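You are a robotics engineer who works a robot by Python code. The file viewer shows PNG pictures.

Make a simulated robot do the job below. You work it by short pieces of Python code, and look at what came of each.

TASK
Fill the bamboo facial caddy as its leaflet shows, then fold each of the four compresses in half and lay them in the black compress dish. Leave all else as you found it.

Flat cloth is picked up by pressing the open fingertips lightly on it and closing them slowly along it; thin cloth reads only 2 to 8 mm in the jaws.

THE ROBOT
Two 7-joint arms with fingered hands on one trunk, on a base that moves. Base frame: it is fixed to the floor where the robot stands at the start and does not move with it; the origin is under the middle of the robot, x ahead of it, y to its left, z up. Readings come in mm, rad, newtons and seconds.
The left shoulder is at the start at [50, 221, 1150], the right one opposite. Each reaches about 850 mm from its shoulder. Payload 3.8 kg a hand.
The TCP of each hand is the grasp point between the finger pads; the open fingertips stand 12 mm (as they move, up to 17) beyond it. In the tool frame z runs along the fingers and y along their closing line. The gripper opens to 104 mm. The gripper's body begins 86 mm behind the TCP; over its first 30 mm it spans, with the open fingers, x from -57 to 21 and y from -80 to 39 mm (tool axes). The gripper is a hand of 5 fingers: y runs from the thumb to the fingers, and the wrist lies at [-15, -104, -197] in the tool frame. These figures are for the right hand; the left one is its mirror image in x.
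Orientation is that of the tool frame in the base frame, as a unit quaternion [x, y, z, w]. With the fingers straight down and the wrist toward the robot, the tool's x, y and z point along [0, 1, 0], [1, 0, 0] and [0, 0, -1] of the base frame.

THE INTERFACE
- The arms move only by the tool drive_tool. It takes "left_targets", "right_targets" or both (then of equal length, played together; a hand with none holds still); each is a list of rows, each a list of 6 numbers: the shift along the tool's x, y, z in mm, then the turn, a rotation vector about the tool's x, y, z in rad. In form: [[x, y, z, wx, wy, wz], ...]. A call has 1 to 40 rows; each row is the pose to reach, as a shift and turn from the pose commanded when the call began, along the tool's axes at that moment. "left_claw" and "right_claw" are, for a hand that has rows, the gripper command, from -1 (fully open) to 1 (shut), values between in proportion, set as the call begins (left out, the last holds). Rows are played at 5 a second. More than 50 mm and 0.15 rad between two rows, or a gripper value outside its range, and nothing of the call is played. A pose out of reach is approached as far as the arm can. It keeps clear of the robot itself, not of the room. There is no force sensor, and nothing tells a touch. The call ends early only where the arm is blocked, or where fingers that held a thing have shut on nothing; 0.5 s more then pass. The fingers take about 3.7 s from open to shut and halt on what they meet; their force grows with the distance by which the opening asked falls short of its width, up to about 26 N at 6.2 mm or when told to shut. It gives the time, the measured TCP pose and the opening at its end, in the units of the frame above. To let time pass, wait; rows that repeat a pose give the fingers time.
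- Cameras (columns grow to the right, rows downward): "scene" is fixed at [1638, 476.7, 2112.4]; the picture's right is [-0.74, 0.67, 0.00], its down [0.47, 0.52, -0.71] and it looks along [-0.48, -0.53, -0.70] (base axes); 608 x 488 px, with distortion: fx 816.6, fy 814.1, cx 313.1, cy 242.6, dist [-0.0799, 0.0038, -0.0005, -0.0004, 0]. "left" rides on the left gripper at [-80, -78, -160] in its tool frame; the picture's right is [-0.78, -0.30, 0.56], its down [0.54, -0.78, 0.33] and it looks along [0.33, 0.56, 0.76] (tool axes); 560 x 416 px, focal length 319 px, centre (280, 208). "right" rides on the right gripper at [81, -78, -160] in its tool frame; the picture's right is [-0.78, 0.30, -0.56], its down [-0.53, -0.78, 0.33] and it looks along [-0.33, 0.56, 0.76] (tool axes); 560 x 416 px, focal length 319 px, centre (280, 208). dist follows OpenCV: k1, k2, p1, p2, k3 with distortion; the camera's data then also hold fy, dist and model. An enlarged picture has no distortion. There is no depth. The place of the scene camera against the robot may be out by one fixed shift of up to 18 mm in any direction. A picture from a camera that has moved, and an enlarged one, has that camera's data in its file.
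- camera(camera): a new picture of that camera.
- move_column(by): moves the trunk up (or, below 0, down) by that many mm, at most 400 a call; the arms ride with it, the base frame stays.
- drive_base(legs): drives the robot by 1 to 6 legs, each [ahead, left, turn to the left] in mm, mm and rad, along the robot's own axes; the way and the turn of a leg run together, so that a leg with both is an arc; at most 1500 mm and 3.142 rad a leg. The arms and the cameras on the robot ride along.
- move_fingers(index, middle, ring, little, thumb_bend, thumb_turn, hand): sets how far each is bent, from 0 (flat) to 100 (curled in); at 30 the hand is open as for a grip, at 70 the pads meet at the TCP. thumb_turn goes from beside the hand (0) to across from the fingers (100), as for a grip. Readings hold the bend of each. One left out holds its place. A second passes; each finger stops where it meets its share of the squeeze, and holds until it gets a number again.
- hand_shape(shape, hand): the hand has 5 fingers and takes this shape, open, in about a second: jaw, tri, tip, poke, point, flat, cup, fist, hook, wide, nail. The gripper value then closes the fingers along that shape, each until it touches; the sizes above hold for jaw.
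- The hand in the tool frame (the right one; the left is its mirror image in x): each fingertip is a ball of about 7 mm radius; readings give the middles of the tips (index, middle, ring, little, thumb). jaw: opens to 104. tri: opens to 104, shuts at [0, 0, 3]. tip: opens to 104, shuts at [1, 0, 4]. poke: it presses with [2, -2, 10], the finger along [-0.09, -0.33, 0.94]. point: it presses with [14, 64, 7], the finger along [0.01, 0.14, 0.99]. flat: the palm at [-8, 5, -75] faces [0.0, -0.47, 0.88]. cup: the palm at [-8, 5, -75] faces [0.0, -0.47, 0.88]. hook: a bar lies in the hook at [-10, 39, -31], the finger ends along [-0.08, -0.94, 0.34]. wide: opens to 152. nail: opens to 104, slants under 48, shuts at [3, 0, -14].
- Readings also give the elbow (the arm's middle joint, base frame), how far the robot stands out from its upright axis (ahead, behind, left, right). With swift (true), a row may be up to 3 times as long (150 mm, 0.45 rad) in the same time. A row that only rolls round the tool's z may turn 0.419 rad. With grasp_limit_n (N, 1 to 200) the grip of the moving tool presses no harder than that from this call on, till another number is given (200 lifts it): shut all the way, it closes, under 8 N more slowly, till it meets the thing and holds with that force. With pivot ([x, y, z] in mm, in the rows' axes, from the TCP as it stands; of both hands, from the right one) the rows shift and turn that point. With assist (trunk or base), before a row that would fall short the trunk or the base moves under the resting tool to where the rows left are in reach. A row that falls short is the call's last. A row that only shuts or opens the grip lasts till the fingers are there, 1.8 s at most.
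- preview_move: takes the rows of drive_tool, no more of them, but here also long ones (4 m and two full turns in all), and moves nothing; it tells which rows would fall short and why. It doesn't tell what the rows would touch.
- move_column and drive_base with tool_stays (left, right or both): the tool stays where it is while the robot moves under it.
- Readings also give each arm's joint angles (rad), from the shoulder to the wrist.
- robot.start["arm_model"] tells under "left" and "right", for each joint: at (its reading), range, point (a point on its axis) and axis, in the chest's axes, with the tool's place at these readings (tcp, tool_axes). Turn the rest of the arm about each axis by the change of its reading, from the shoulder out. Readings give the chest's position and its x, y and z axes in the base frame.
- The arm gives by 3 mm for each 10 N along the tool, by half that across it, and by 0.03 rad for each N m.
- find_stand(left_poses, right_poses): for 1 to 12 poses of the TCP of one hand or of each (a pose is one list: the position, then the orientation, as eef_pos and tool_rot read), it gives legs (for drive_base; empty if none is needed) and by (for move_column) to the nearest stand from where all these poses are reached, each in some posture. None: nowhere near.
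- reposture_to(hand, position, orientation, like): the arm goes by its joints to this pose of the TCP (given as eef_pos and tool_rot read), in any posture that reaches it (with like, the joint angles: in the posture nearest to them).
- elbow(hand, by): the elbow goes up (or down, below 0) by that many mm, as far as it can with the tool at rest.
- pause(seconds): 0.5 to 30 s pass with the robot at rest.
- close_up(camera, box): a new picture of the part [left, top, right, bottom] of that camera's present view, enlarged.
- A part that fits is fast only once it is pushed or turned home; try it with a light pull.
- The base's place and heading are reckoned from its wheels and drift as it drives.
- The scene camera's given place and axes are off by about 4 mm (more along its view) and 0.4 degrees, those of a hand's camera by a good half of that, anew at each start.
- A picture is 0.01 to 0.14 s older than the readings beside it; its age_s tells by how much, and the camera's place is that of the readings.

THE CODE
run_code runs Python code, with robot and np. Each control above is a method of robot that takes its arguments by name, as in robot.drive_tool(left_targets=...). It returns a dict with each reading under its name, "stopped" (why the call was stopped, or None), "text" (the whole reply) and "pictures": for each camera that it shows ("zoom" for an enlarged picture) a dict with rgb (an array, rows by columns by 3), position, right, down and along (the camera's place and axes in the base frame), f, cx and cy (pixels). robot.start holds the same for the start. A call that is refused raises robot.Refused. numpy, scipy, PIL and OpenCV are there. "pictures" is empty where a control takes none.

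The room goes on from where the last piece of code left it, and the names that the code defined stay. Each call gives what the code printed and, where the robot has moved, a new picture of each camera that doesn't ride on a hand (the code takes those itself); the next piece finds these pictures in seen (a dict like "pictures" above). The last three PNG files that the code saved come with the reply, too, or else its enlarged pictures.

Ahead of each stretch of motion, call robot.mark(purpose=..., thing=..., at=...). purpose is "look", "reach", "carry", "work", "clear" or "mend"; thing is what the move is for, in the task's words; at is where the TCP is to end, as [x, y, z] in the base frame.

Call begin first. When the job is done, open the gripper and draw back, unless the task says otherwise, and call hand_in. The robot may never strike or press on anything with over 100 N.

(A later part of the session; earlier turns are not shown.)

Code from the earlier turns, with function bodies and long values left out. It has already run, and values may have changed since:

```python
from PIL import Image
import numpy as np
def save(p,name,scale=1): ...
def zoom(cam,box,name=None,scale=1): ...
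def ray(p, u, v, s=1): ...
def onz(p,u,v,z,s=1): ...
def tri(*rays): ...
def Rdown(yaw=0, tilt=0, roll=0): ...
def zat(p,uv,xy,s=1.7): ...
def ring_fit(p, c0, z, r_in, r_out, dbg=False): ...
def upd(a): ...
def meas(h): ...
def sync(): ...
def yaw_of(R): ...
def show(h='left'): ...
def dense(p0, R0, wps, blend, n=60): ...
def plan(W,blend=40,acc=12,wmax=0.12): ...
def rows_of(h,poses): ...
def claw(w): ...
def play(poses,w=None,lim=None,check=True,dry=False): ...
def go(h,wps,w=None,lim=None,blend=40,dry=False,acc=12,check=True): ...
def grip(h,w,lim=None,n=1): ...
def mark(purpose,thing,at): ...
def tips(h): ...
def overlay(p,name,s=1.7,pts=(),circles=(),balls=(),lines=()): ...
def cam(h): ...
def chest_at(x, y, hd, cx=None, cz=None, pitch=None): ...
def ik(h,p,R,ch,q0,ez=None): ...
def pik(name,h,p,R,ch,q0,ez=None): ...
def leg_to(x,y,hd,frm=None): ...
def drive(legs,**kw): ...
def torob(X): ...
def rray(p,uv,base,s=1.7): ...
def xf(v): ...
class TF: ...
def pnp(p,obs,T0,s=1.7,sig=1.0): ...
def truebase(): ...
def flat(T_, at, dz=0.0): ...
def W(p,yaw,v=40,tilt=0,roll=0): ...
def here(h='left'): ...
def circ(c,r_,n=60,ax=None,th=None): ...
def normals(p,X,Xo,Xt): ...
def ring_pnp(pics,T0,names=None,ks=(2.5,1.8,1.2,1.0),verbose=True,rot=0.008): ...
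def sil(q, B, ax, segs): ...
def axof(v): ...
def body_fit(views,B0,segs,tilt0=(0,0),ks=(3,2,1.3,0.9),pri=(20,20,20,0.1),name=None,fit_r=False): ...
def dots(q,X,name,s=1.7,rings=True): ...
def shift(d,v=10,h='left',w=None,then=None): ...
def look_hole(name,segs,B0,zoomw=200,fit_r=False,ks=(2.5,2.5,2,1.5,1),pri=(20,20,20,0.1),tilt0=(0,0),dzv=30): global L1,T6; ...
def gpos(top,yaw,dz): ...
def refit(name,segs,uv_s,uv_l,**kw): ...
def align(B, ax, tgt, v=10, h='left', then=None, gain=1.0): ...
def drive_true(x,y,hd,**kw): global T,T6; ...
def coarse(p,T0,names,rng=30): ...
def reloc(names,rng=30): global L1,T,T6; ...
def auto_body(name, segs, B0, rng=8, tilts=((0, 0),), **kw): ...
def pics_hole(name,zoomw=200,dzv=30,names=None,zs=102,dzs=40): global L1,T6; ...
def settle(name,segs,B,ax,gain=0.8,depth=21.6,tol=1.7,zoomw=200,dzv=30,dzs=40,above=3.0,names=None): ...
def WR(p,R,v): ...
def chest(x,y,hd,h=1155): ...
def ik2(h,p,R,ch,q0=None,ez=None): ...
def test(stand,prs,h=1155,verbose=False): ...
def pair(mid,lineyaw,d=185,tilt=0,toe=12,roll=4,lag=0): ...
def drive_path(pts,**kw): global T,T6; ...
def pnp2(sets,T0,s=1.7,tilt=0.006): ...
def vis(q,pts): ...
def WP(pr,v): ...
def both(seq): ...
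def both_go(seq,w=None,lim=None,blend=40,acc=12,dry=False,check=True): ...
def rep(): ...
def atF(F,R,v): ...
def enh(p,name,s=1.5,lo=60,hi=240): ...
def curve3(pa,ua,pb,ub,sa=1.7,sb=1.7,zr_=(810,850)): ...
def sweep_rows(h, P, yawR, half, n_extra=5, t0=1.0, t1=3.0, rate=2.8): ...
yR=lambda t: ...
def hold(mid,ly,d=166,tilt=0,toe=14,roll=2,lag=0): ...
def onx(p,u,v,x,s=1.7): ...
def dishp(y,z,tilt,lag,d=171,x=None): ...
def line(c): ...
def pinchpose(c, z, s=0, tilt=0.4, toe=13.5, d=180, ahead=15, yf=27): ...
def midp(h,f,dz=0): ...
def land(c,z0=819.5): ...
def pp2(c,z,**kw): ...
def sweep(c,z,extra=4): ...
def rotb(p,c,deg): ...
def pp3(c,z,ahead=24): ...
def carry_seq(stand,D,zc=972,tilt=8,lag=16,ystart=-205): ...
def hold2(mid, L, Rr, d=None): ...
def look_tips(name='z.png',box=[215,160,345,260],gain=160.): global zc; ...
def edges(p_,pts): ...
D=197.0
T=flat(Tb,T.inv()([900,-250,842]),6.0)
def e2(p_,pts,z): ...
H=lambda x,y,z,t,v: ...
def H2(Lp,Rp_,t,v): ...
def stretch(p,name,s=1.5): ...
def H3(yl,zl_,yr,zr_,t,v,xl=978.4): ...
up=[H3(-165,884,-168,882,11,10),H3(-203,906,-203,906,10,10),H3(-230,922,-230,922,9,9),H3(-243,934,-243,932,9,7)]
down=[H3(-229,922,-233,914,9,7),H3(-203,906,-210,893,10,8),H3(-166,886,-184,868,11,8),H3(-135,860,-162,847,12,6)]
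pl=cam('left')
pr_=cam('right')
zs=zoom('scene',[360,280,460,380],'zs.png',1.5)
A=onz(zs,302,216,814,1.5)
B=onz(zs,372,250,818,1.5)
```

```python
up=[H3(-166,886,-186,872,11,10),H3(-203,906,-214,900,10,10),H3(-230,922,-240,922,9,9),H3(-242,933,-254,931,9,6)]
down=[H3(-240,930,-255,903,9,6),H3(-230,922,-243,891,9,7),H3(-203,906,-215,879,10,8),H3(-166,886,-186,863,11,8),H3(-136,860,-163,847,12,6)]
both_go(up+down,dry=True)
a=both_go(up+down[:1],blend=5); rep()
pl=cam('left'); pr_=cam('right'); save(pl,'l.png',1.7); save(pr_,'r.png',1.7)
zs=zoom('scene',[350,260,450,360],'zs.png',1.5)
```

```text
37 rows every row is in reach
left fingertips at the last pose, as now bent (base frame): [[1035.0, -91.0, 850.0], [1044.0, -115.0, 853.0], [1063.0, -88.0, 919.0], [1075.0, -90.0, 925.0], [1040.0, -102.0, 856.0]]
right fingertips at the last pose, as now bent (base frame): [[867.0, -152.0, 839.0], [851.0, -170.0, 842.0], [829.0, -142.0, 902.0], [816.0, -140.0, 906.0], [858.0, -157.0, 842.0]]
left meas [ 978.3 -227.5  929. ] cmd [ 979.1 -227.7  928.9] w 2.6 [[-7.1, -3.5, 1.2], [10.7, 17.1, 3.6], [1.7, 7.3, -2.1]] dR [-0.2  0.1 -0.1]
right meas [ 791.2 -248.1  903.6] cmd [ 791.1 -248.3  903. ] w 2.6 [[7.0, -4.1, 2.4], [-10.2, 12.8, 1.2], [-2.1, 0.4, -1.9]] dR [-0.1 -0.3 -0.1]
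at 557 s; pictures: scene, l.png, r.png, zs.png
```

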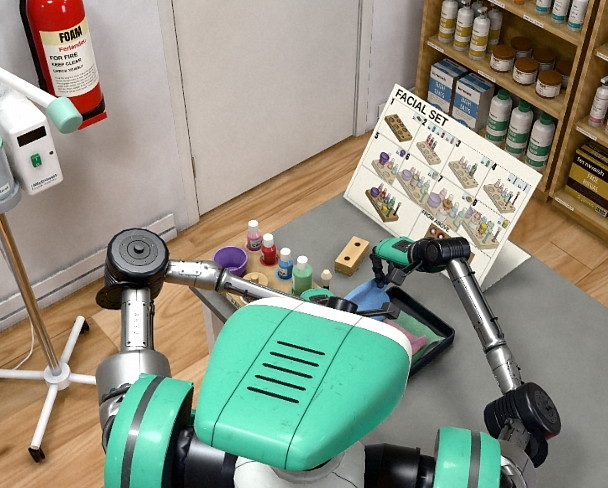

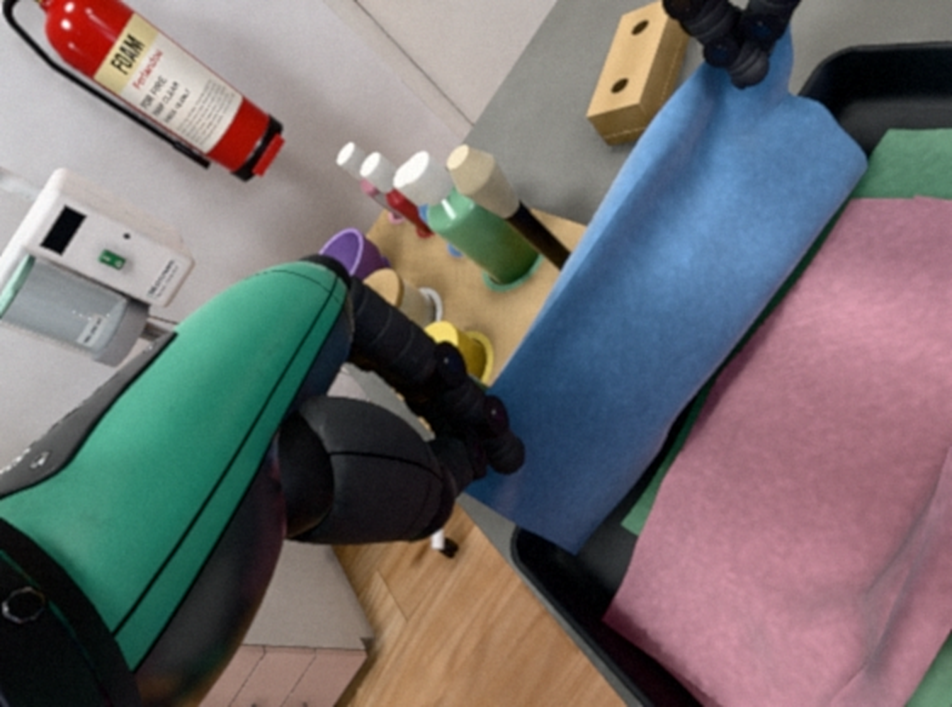

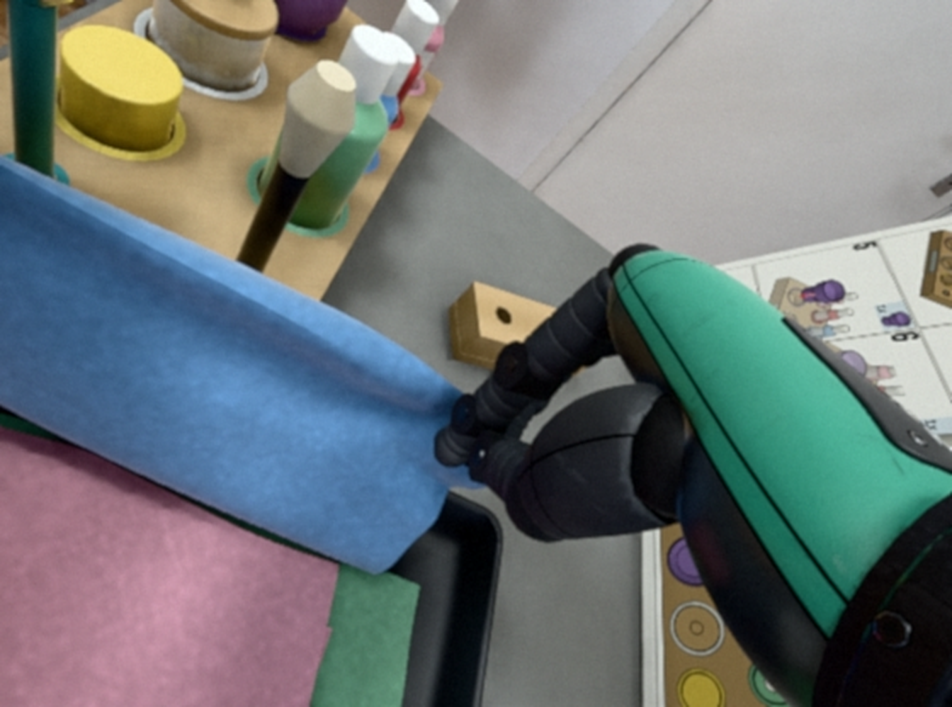

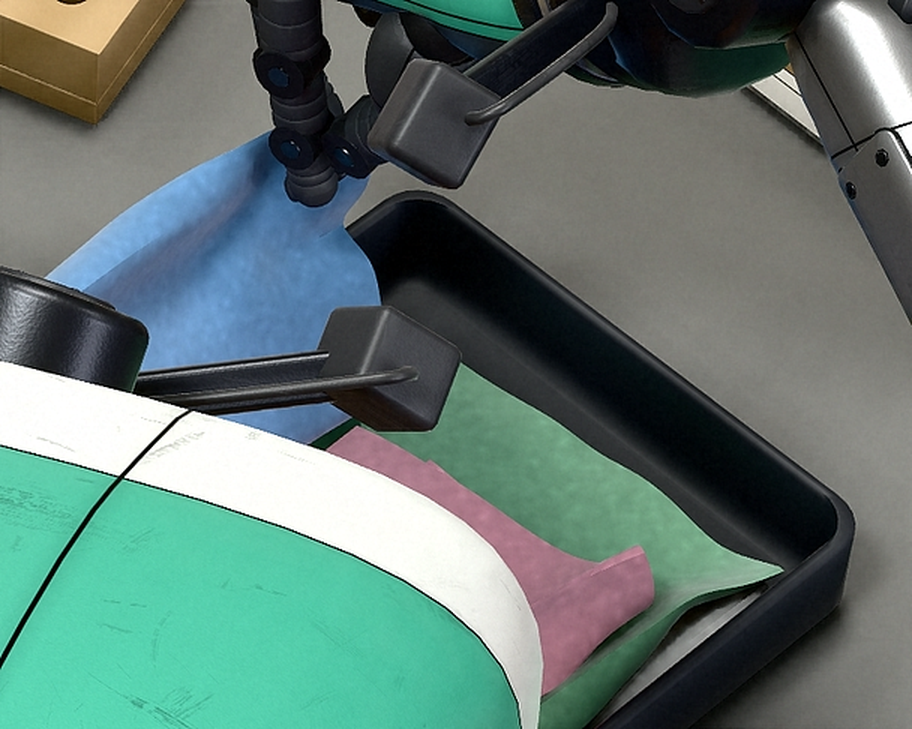

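```python
a=both_go(down[1:],blend=12); rep()
pl=cam('left'); pr_=cam('right'); save(pl,'l.png',1.7); save(pr_,'r.png',1.7)
zs=zoom('scene',[360,280,460,380],'zs.png',1.5)
```

```text
left meas [ 978.8 -123.4  858.9] cmd [ 979.1 -123.8  858.3] w 2.6 [[-7.1, -3.5, 1.2], [10.7, 17.1, 3.6], [1.7, 7.3, -2.1]] dR [-0.2 -0.  -0.1]
right meas [ 791.1 -155.5  847.1] cmd [ 791.  -156.3  846.8] w 2.6 [[7.0, -4.1, 2.4], [-10.2, 12.8, 1.2], [-2.1, 0.4, -1.9]] dR [ 0.3 -0.2  0.2]
at 561 s; pictures: scene, l.png, r.png, zs.png
```

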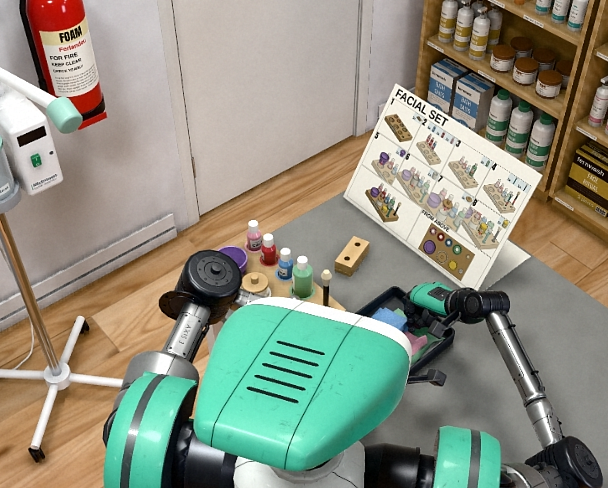

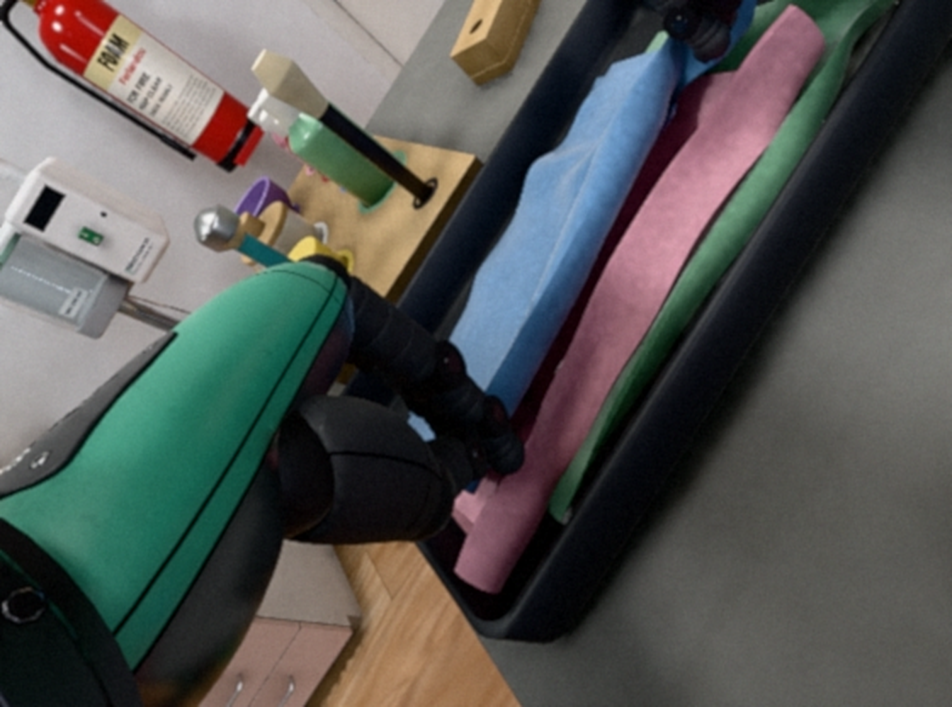

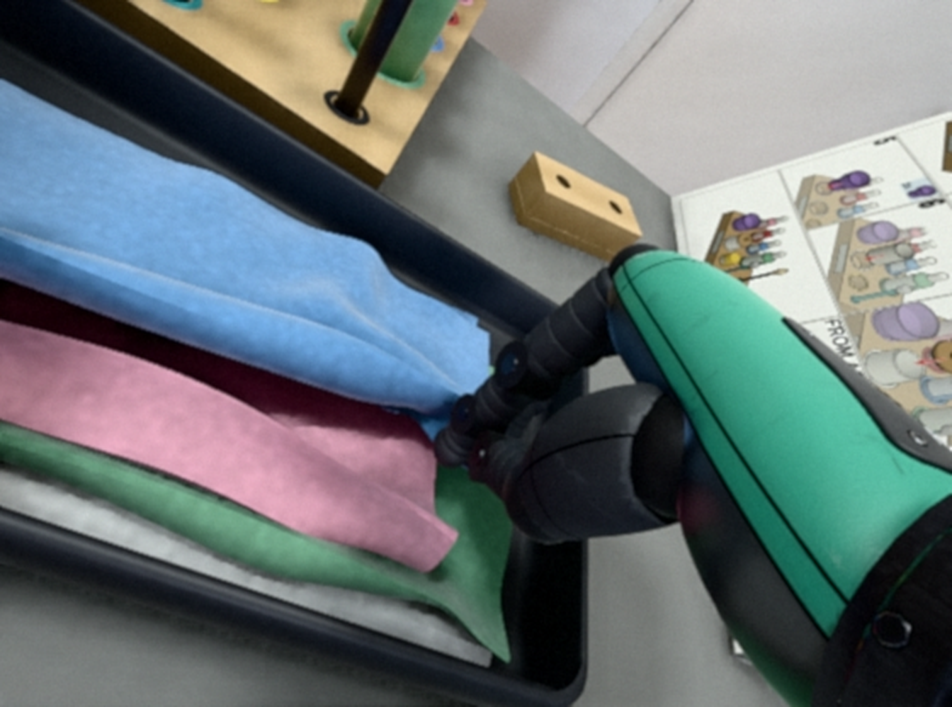

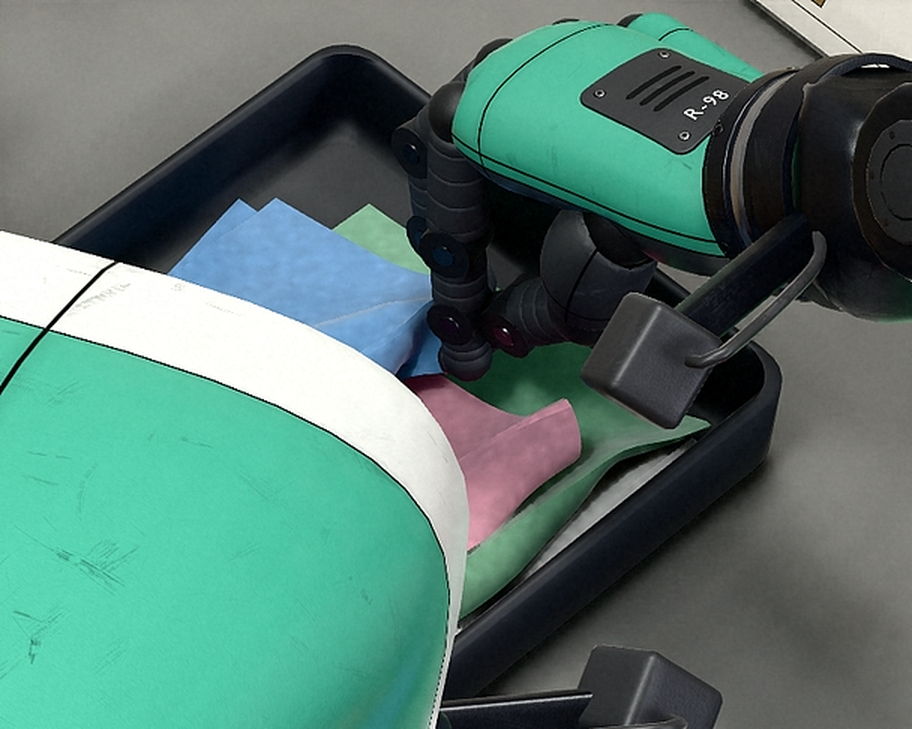

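```python
robot.mark(purpose='clear',thing='blue compress',at=T.inv()([979,-120,935]).tolist())
a=grip(['left','right'],18,n=3); rep()
base_={h:here(h) for h in('left','right')}
def upz(dz,dy=0,v=10): return WP({h:(base_[h][0]+[0,dy,dz],base_[h][1]) for h in base_},v)
a=both_go([upz(30,0,9),upz(80,10,16)],blend=15); rep()
pl=cam('left'); pr_=cam('right'); save(pl,'l.png',1.7); save(pr_,'r.png',1.7)
zs=zoom('scene',[360,280,460,380],'zs.png',1.5)
```

```text
left meas [ 978.6 -123.3  858.1] cmd [ 979.1 -123.8  858.3] w 18.1 [[-8.8, 16.1, 4.3], [8.6, 15.8, 3.9], [0.2, -17.3, 2.2]] dR [-0.1 -0.  -0.1]
right meas [ 791.  -155.7  847.1] cmd [ 791.  -156.3  846.8] w 17.9 [[7.6, 15.9, 3.7], [-8.6, 16.8, 4.3], [0.0, -16.3, 2.9]] dR [ 0.3 -0.3  0.2]
left meas [ 978.6 -113.6  938.5] cmd [ 979.1 -113.8  938.3] w 18.1 [[-8.8, 16.1, 4.3], [8.6, 15.8, 3.9], [0.2, -17.3, 2.2]] dR [-0.  -0.2 -0.1]
right meas [ 791.3 -146.3  927.4] cmd [ 791.  -146.3  926.8] w 19.2 [[8.4, 15.9, 3.6], [-9.0, 15.9, 2.3], [0.0, -16.3, 2.9]] dR [0.  0.1 0.2]
at 565 s; pictures: scene, l.png, r.png, zs.png
```

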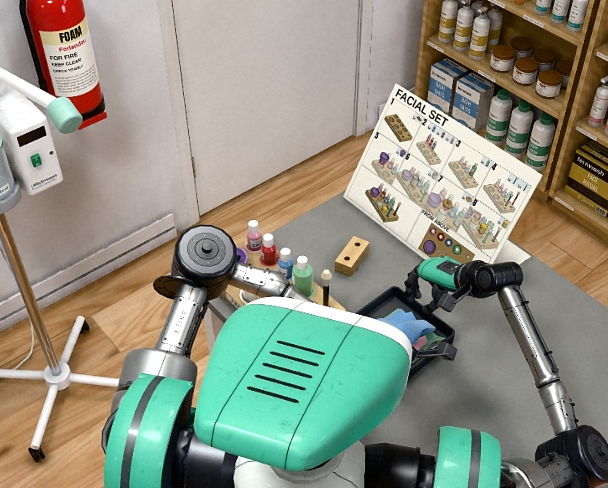

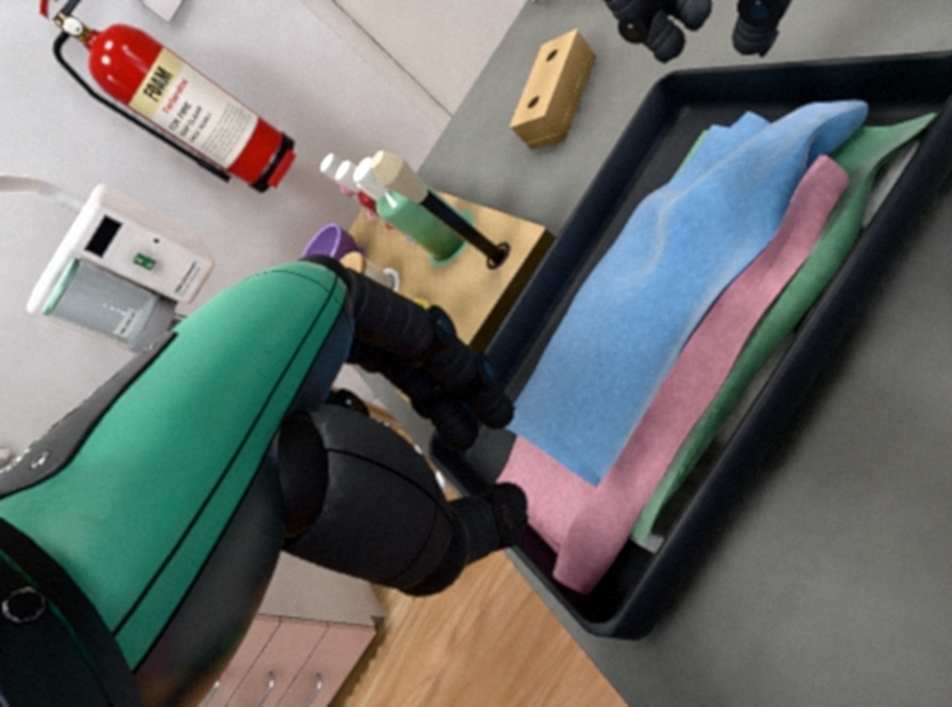

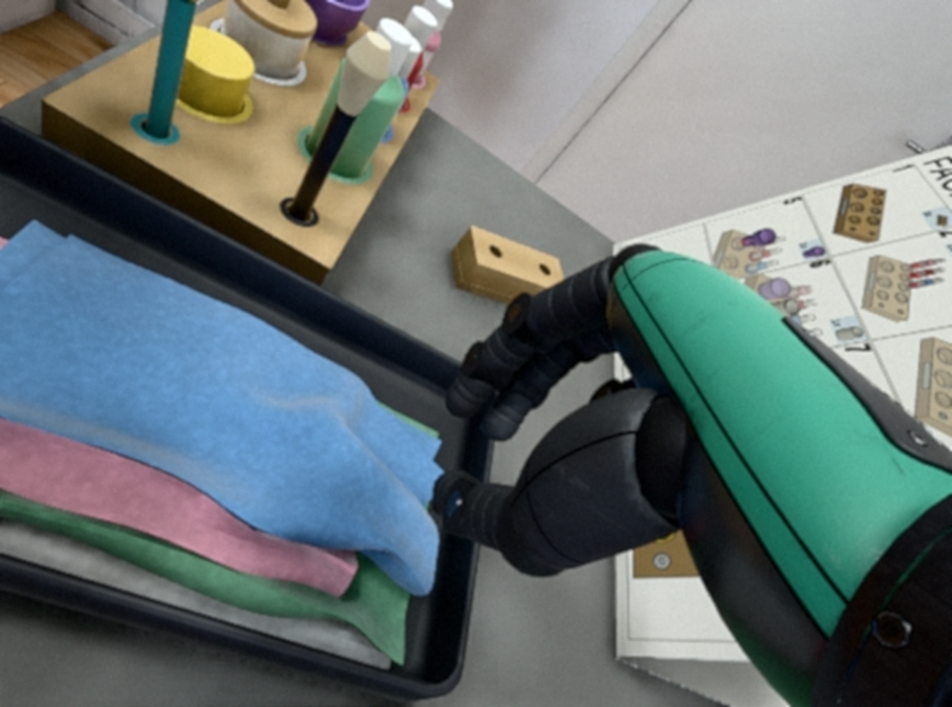

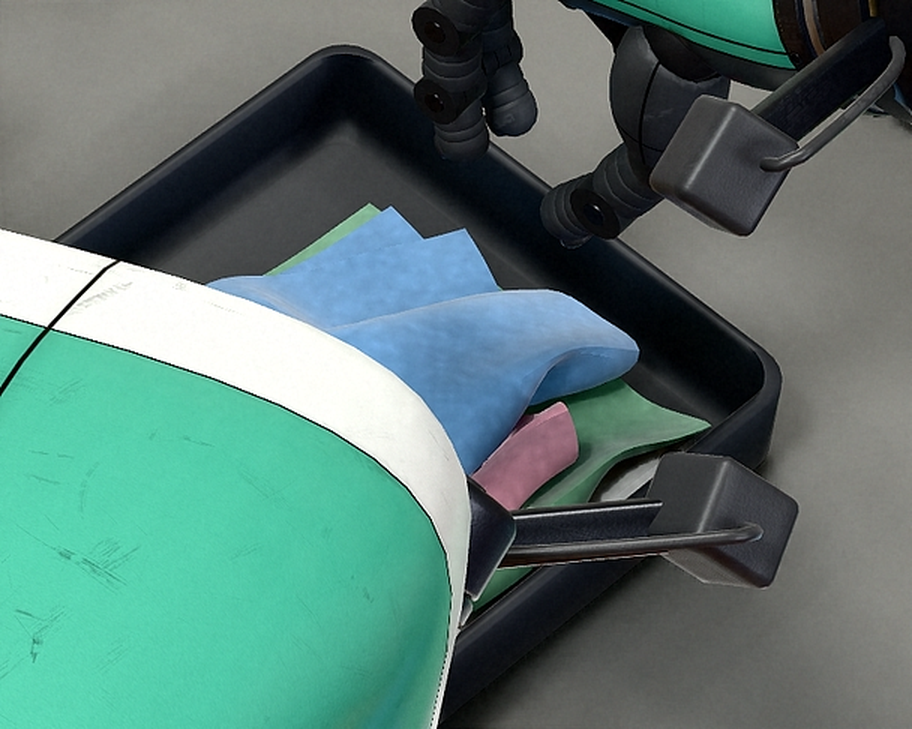

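```python
pc=T.cam(pl); rc=T.cam(pr_)
zl_=zoom('left',[380,30,560,165],'zl.png',1.5); zr_=zoom('right',[140,200,300,380],'zr.png',1.5)
print('near corners',[onz(rc,*uv,826,1.7).round().tolist() for uv in [(35,220),(72,236)]])
print('far corners',[onz(pc,*uv,824,1.7).round().tolist() for uv in [(712,126),(749,111)]], onz(zs,390,205,818,1.5),onz(zs,465,229,820,1.5))
print('loop tip',tri(ray(pc,866,108,1.7),ray(rc,425,595,1.7)))
print('near fold',[onz(pc,597,487,z_,1.7).round().tolist() for z_ in (835,850)])
```

```text
near corners [[985.0, -238.0, 826.0], [970.0, -239.0, 826.0]]
far corners [[755.0, -210.0, 824.0], [744.0, -192.0, 824.0]] [ 753.7 -226.5  818. ] [ 745.6 -204.8  820. ]
loop tip (array([ 748.9, -129.1,  828.1]), [3.9, 3.9])
near fold [[976.0, -136.0, 835.0], [974.0, -126.0, 850.0]]
at 565 s; pictures: zl.png, zr.png
```

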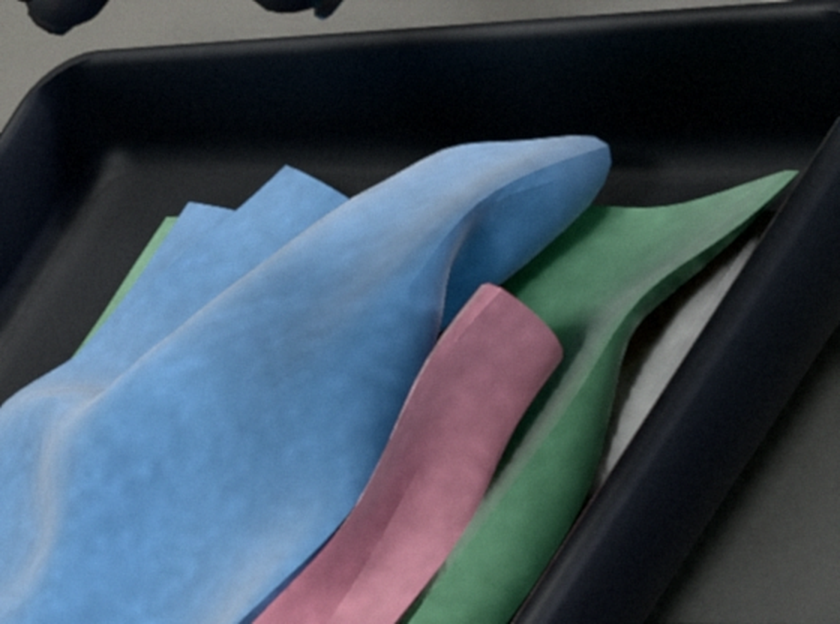

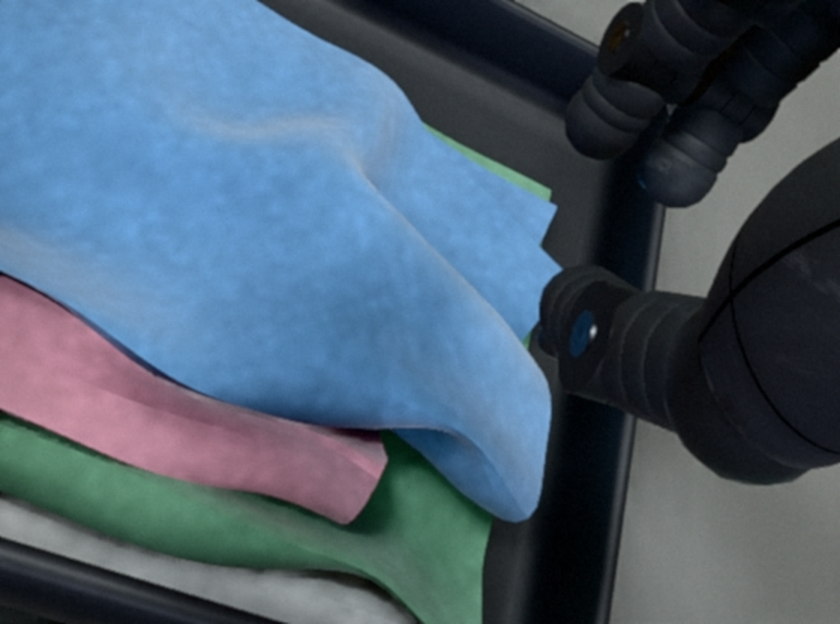

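```python
ZL=T.cam(zl_); ZR=T.cam(zr_)
# scene-to-T offset from the green corner and blue corners
for nm,a_,b_,c_ in [('botc',(189,202),(557,206),(390,205)),('green',(165,217),(551,190),(369,203)),('pinktop',(487,283),(387,460),(563,402)),('greenfold',(797,171),None,(710,426))]:
    rs=[ray(ZL,*a_,1.5)]+([ray(ZR,*b_,1.5)] if b_ else [])
    print(nm, tri(*rs) if b_ else '', tri(ray(ZL,*a_,1.5),ray(zs,*c_,1.5)))
for nm,a_,b_,c_ in [('tip',(610,155),(520,520),(638,352)),('top',(455,147),(548,400),(555,290)),('dent',(462,222),(450,430),(560,358)),('knee',(95,400),(365,178),None)]:
    print(nm,tri(ray(ZL,*a_,1.5),ray(ZR,*b_,1.5)), tri(ray(ZL,*a_,1.5),ray(zs,*c_,1.5)) if c_ else '')
```

```text
botc (array([ 752.4, -219.3,  819.2]), [4.5, 4.5]) (array([ 729.9, -243.2,  787.6]), [2.5, 2.5])
green (array([ 754. , -226.2,  815.9]), [4.3, 4.3]) (array([ 733.5, -248.6,  786.5]), [2.3, 2.3])
pinktop (array([ 792.1, -122.7,  850. ]), [4.7, 4.7]) (array([ 743.1, -162.2,  780.4]), [1.8, 1.8])
greenfold  (array([771.5, -88.3, 854.5]), [5.6, 5.6])
tip (array([ 750.1, -128. ,  829.1]), [4.3, 4.3]) (array([ 709.6, -158.4,  777.5]), [4.8, 4.8])
top (array([ 749.4, -156.4,  831.2]), [4.9, 4.9]) (array([ 709.5, -191. ,  778.8]), [5.2, 5.2])
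dent (array([ 780.2, -133.2,  849.9]), [4.6, 4.6]) (array([ 741.4, -165.3,  796.7]), [3.1, 3.1])
knee (array([ 813.7, -194.1,  835.3]), [1.9, 1.9])
at 565 s; pictures: none, as the robot has not moved
```

```python
base_={h:here(h) for h in('left','right')}
tgt={'left':(np.array([1030,-30,1030.]),Rdown(232,10,0)),'right':(np.array([845,-10,1030.]),Rdown(250,10,0))}
robot.mark(purpose='clear',thing='compresses in the dish',at=T.inv()(tgt['left'][0]).tolist())
seq=[WP({h:(base_[h][0]+[8,25,55],base_[h][1]) for h in base_},22),WP(tgt,25)]
both_go(seq,dry=True)
a=both_go(seq,w=104,blend=30); a=grip(['left','right'],104,n=1); rep()
pl=cam('left'); pr_=cam('right'); save(pl,'l.png',1.7); save(pr_,'r.png',1.7)
```

```text
10 rows every row is in reach
left fingertips at the last pose, as now bent (base frame): [[1061.0, -5.0, 1023.0], [1076.0, -13.0, 1023.0], [1106.0, 8.0, 1078.0], [1118.0, 4.0, 1082.0], [1084.0, 19.0, 1018.0]]
right fingertips at the last pose, as now bent (base frame): [[896.0, -21.0, 1023.0], [879.0, -18.0, 1024.0], [869.0, 18.0, 1078.0], [859.0, 22.0, 1084.0], [894.0, 13.0, 1019.0]]
left meas [1029.6  -29.3 1030.1] cmd [1030.  -30. 1030.] w 102.6 [[-9.5, 57.2, 3.1], [7.7, 59.0, 4.3], [0.1, -58.3, 2.1]] dR [-0.2 -0.1 -0.2]
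right meas [ 845.6  -10.1 1030.5] cmd [ 845.  -10. 1030.] w 97.0 [[8.3, 56.9, 3.4], [-8.9, 59.0, 4.0], [-0.2, -59.2, 1.2]] dR [0.1 0.2 0.1]
at 570 s; pictures: scene, l.png, r.png
```

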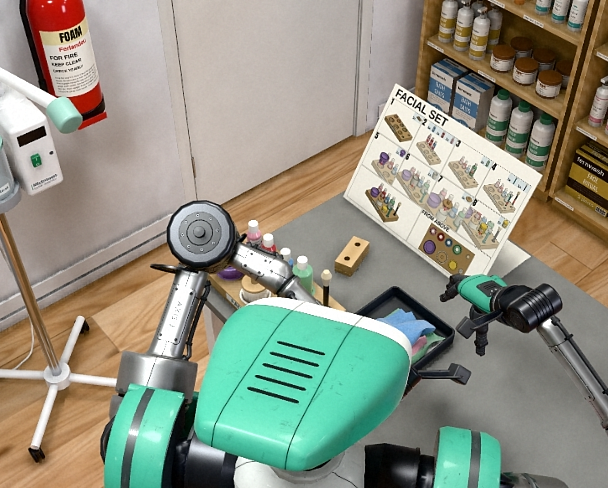

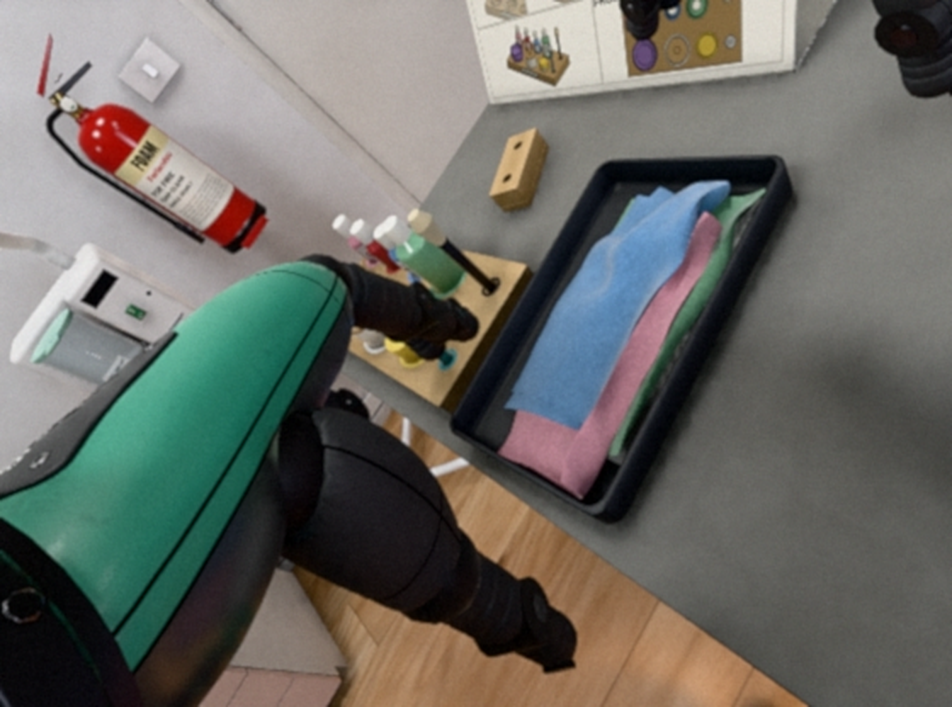

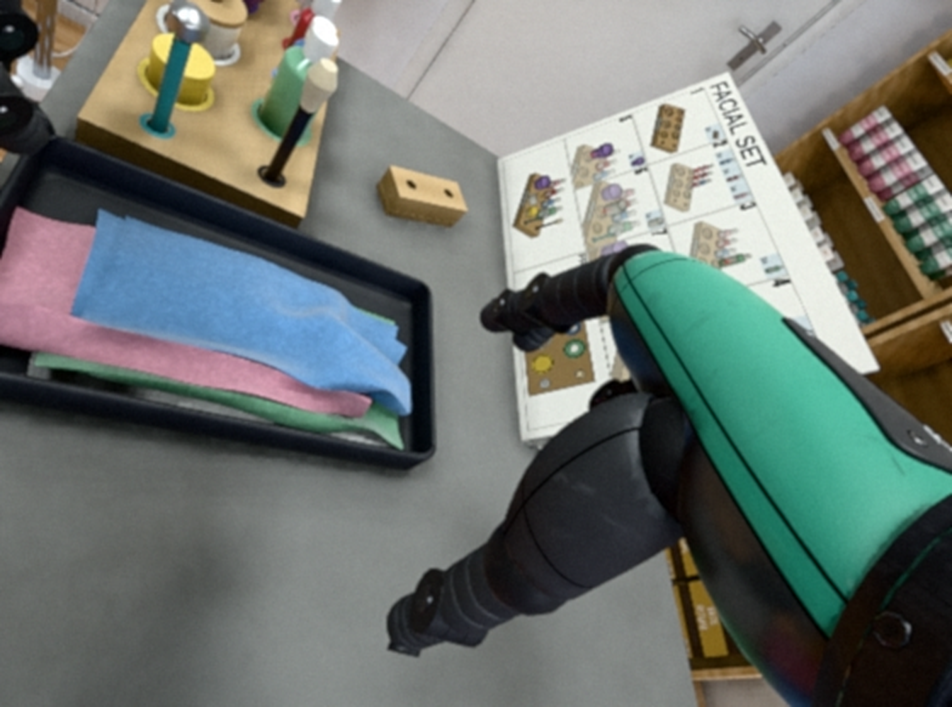

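```python
zl_=zoom('left',[255,80,475,315],'zl.png',1.6)
zr_=zoom('right',[0,0,270,290],'zr.png',1.6)
s0=robot.start['pictures']['scene']['rgb']; s1=cam('scene')['rgb']
Image.fromarray(np.hstack([s0,s1]).astype(np.uint8)).save('cmp.png')
```

```text
at 574 s; pictures: zl.png, zr.png, cmp.png
```

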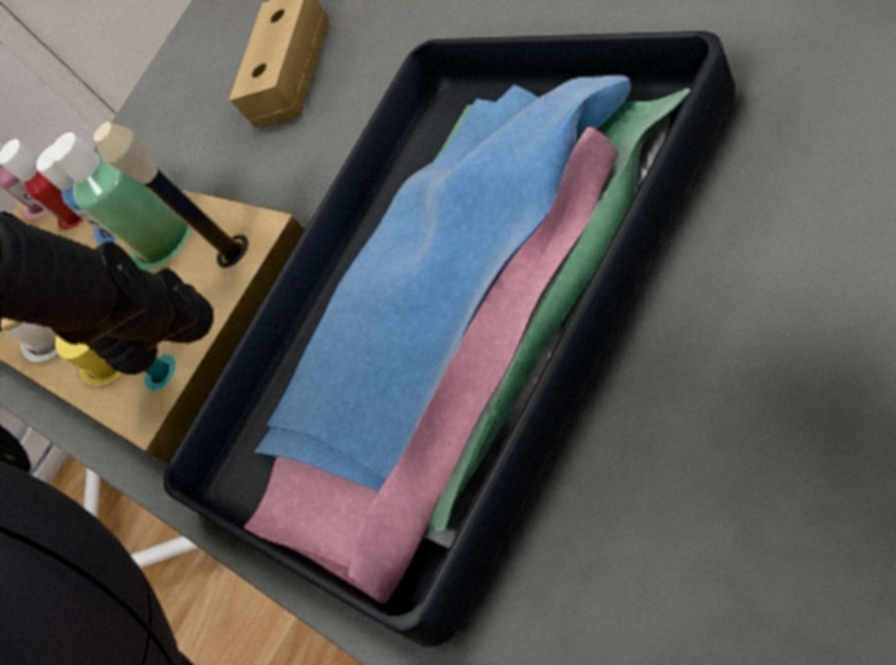

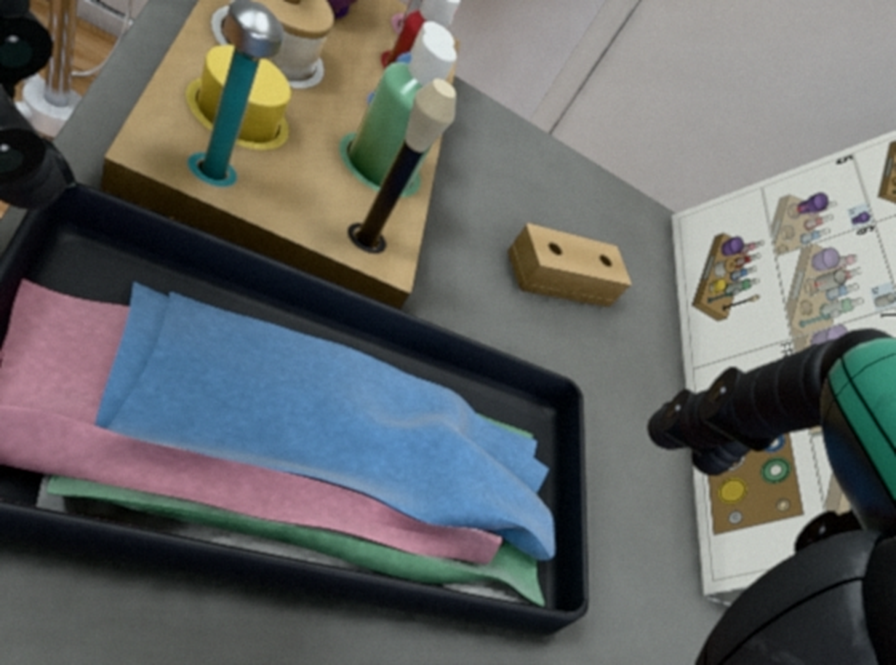

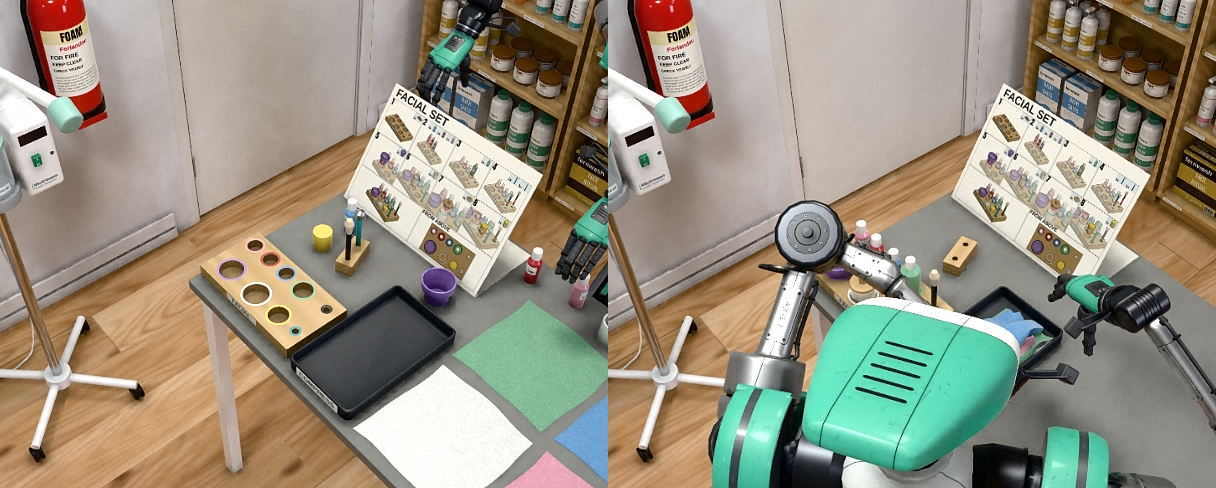

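Request:
hand_in()

```text
Handed in.
```

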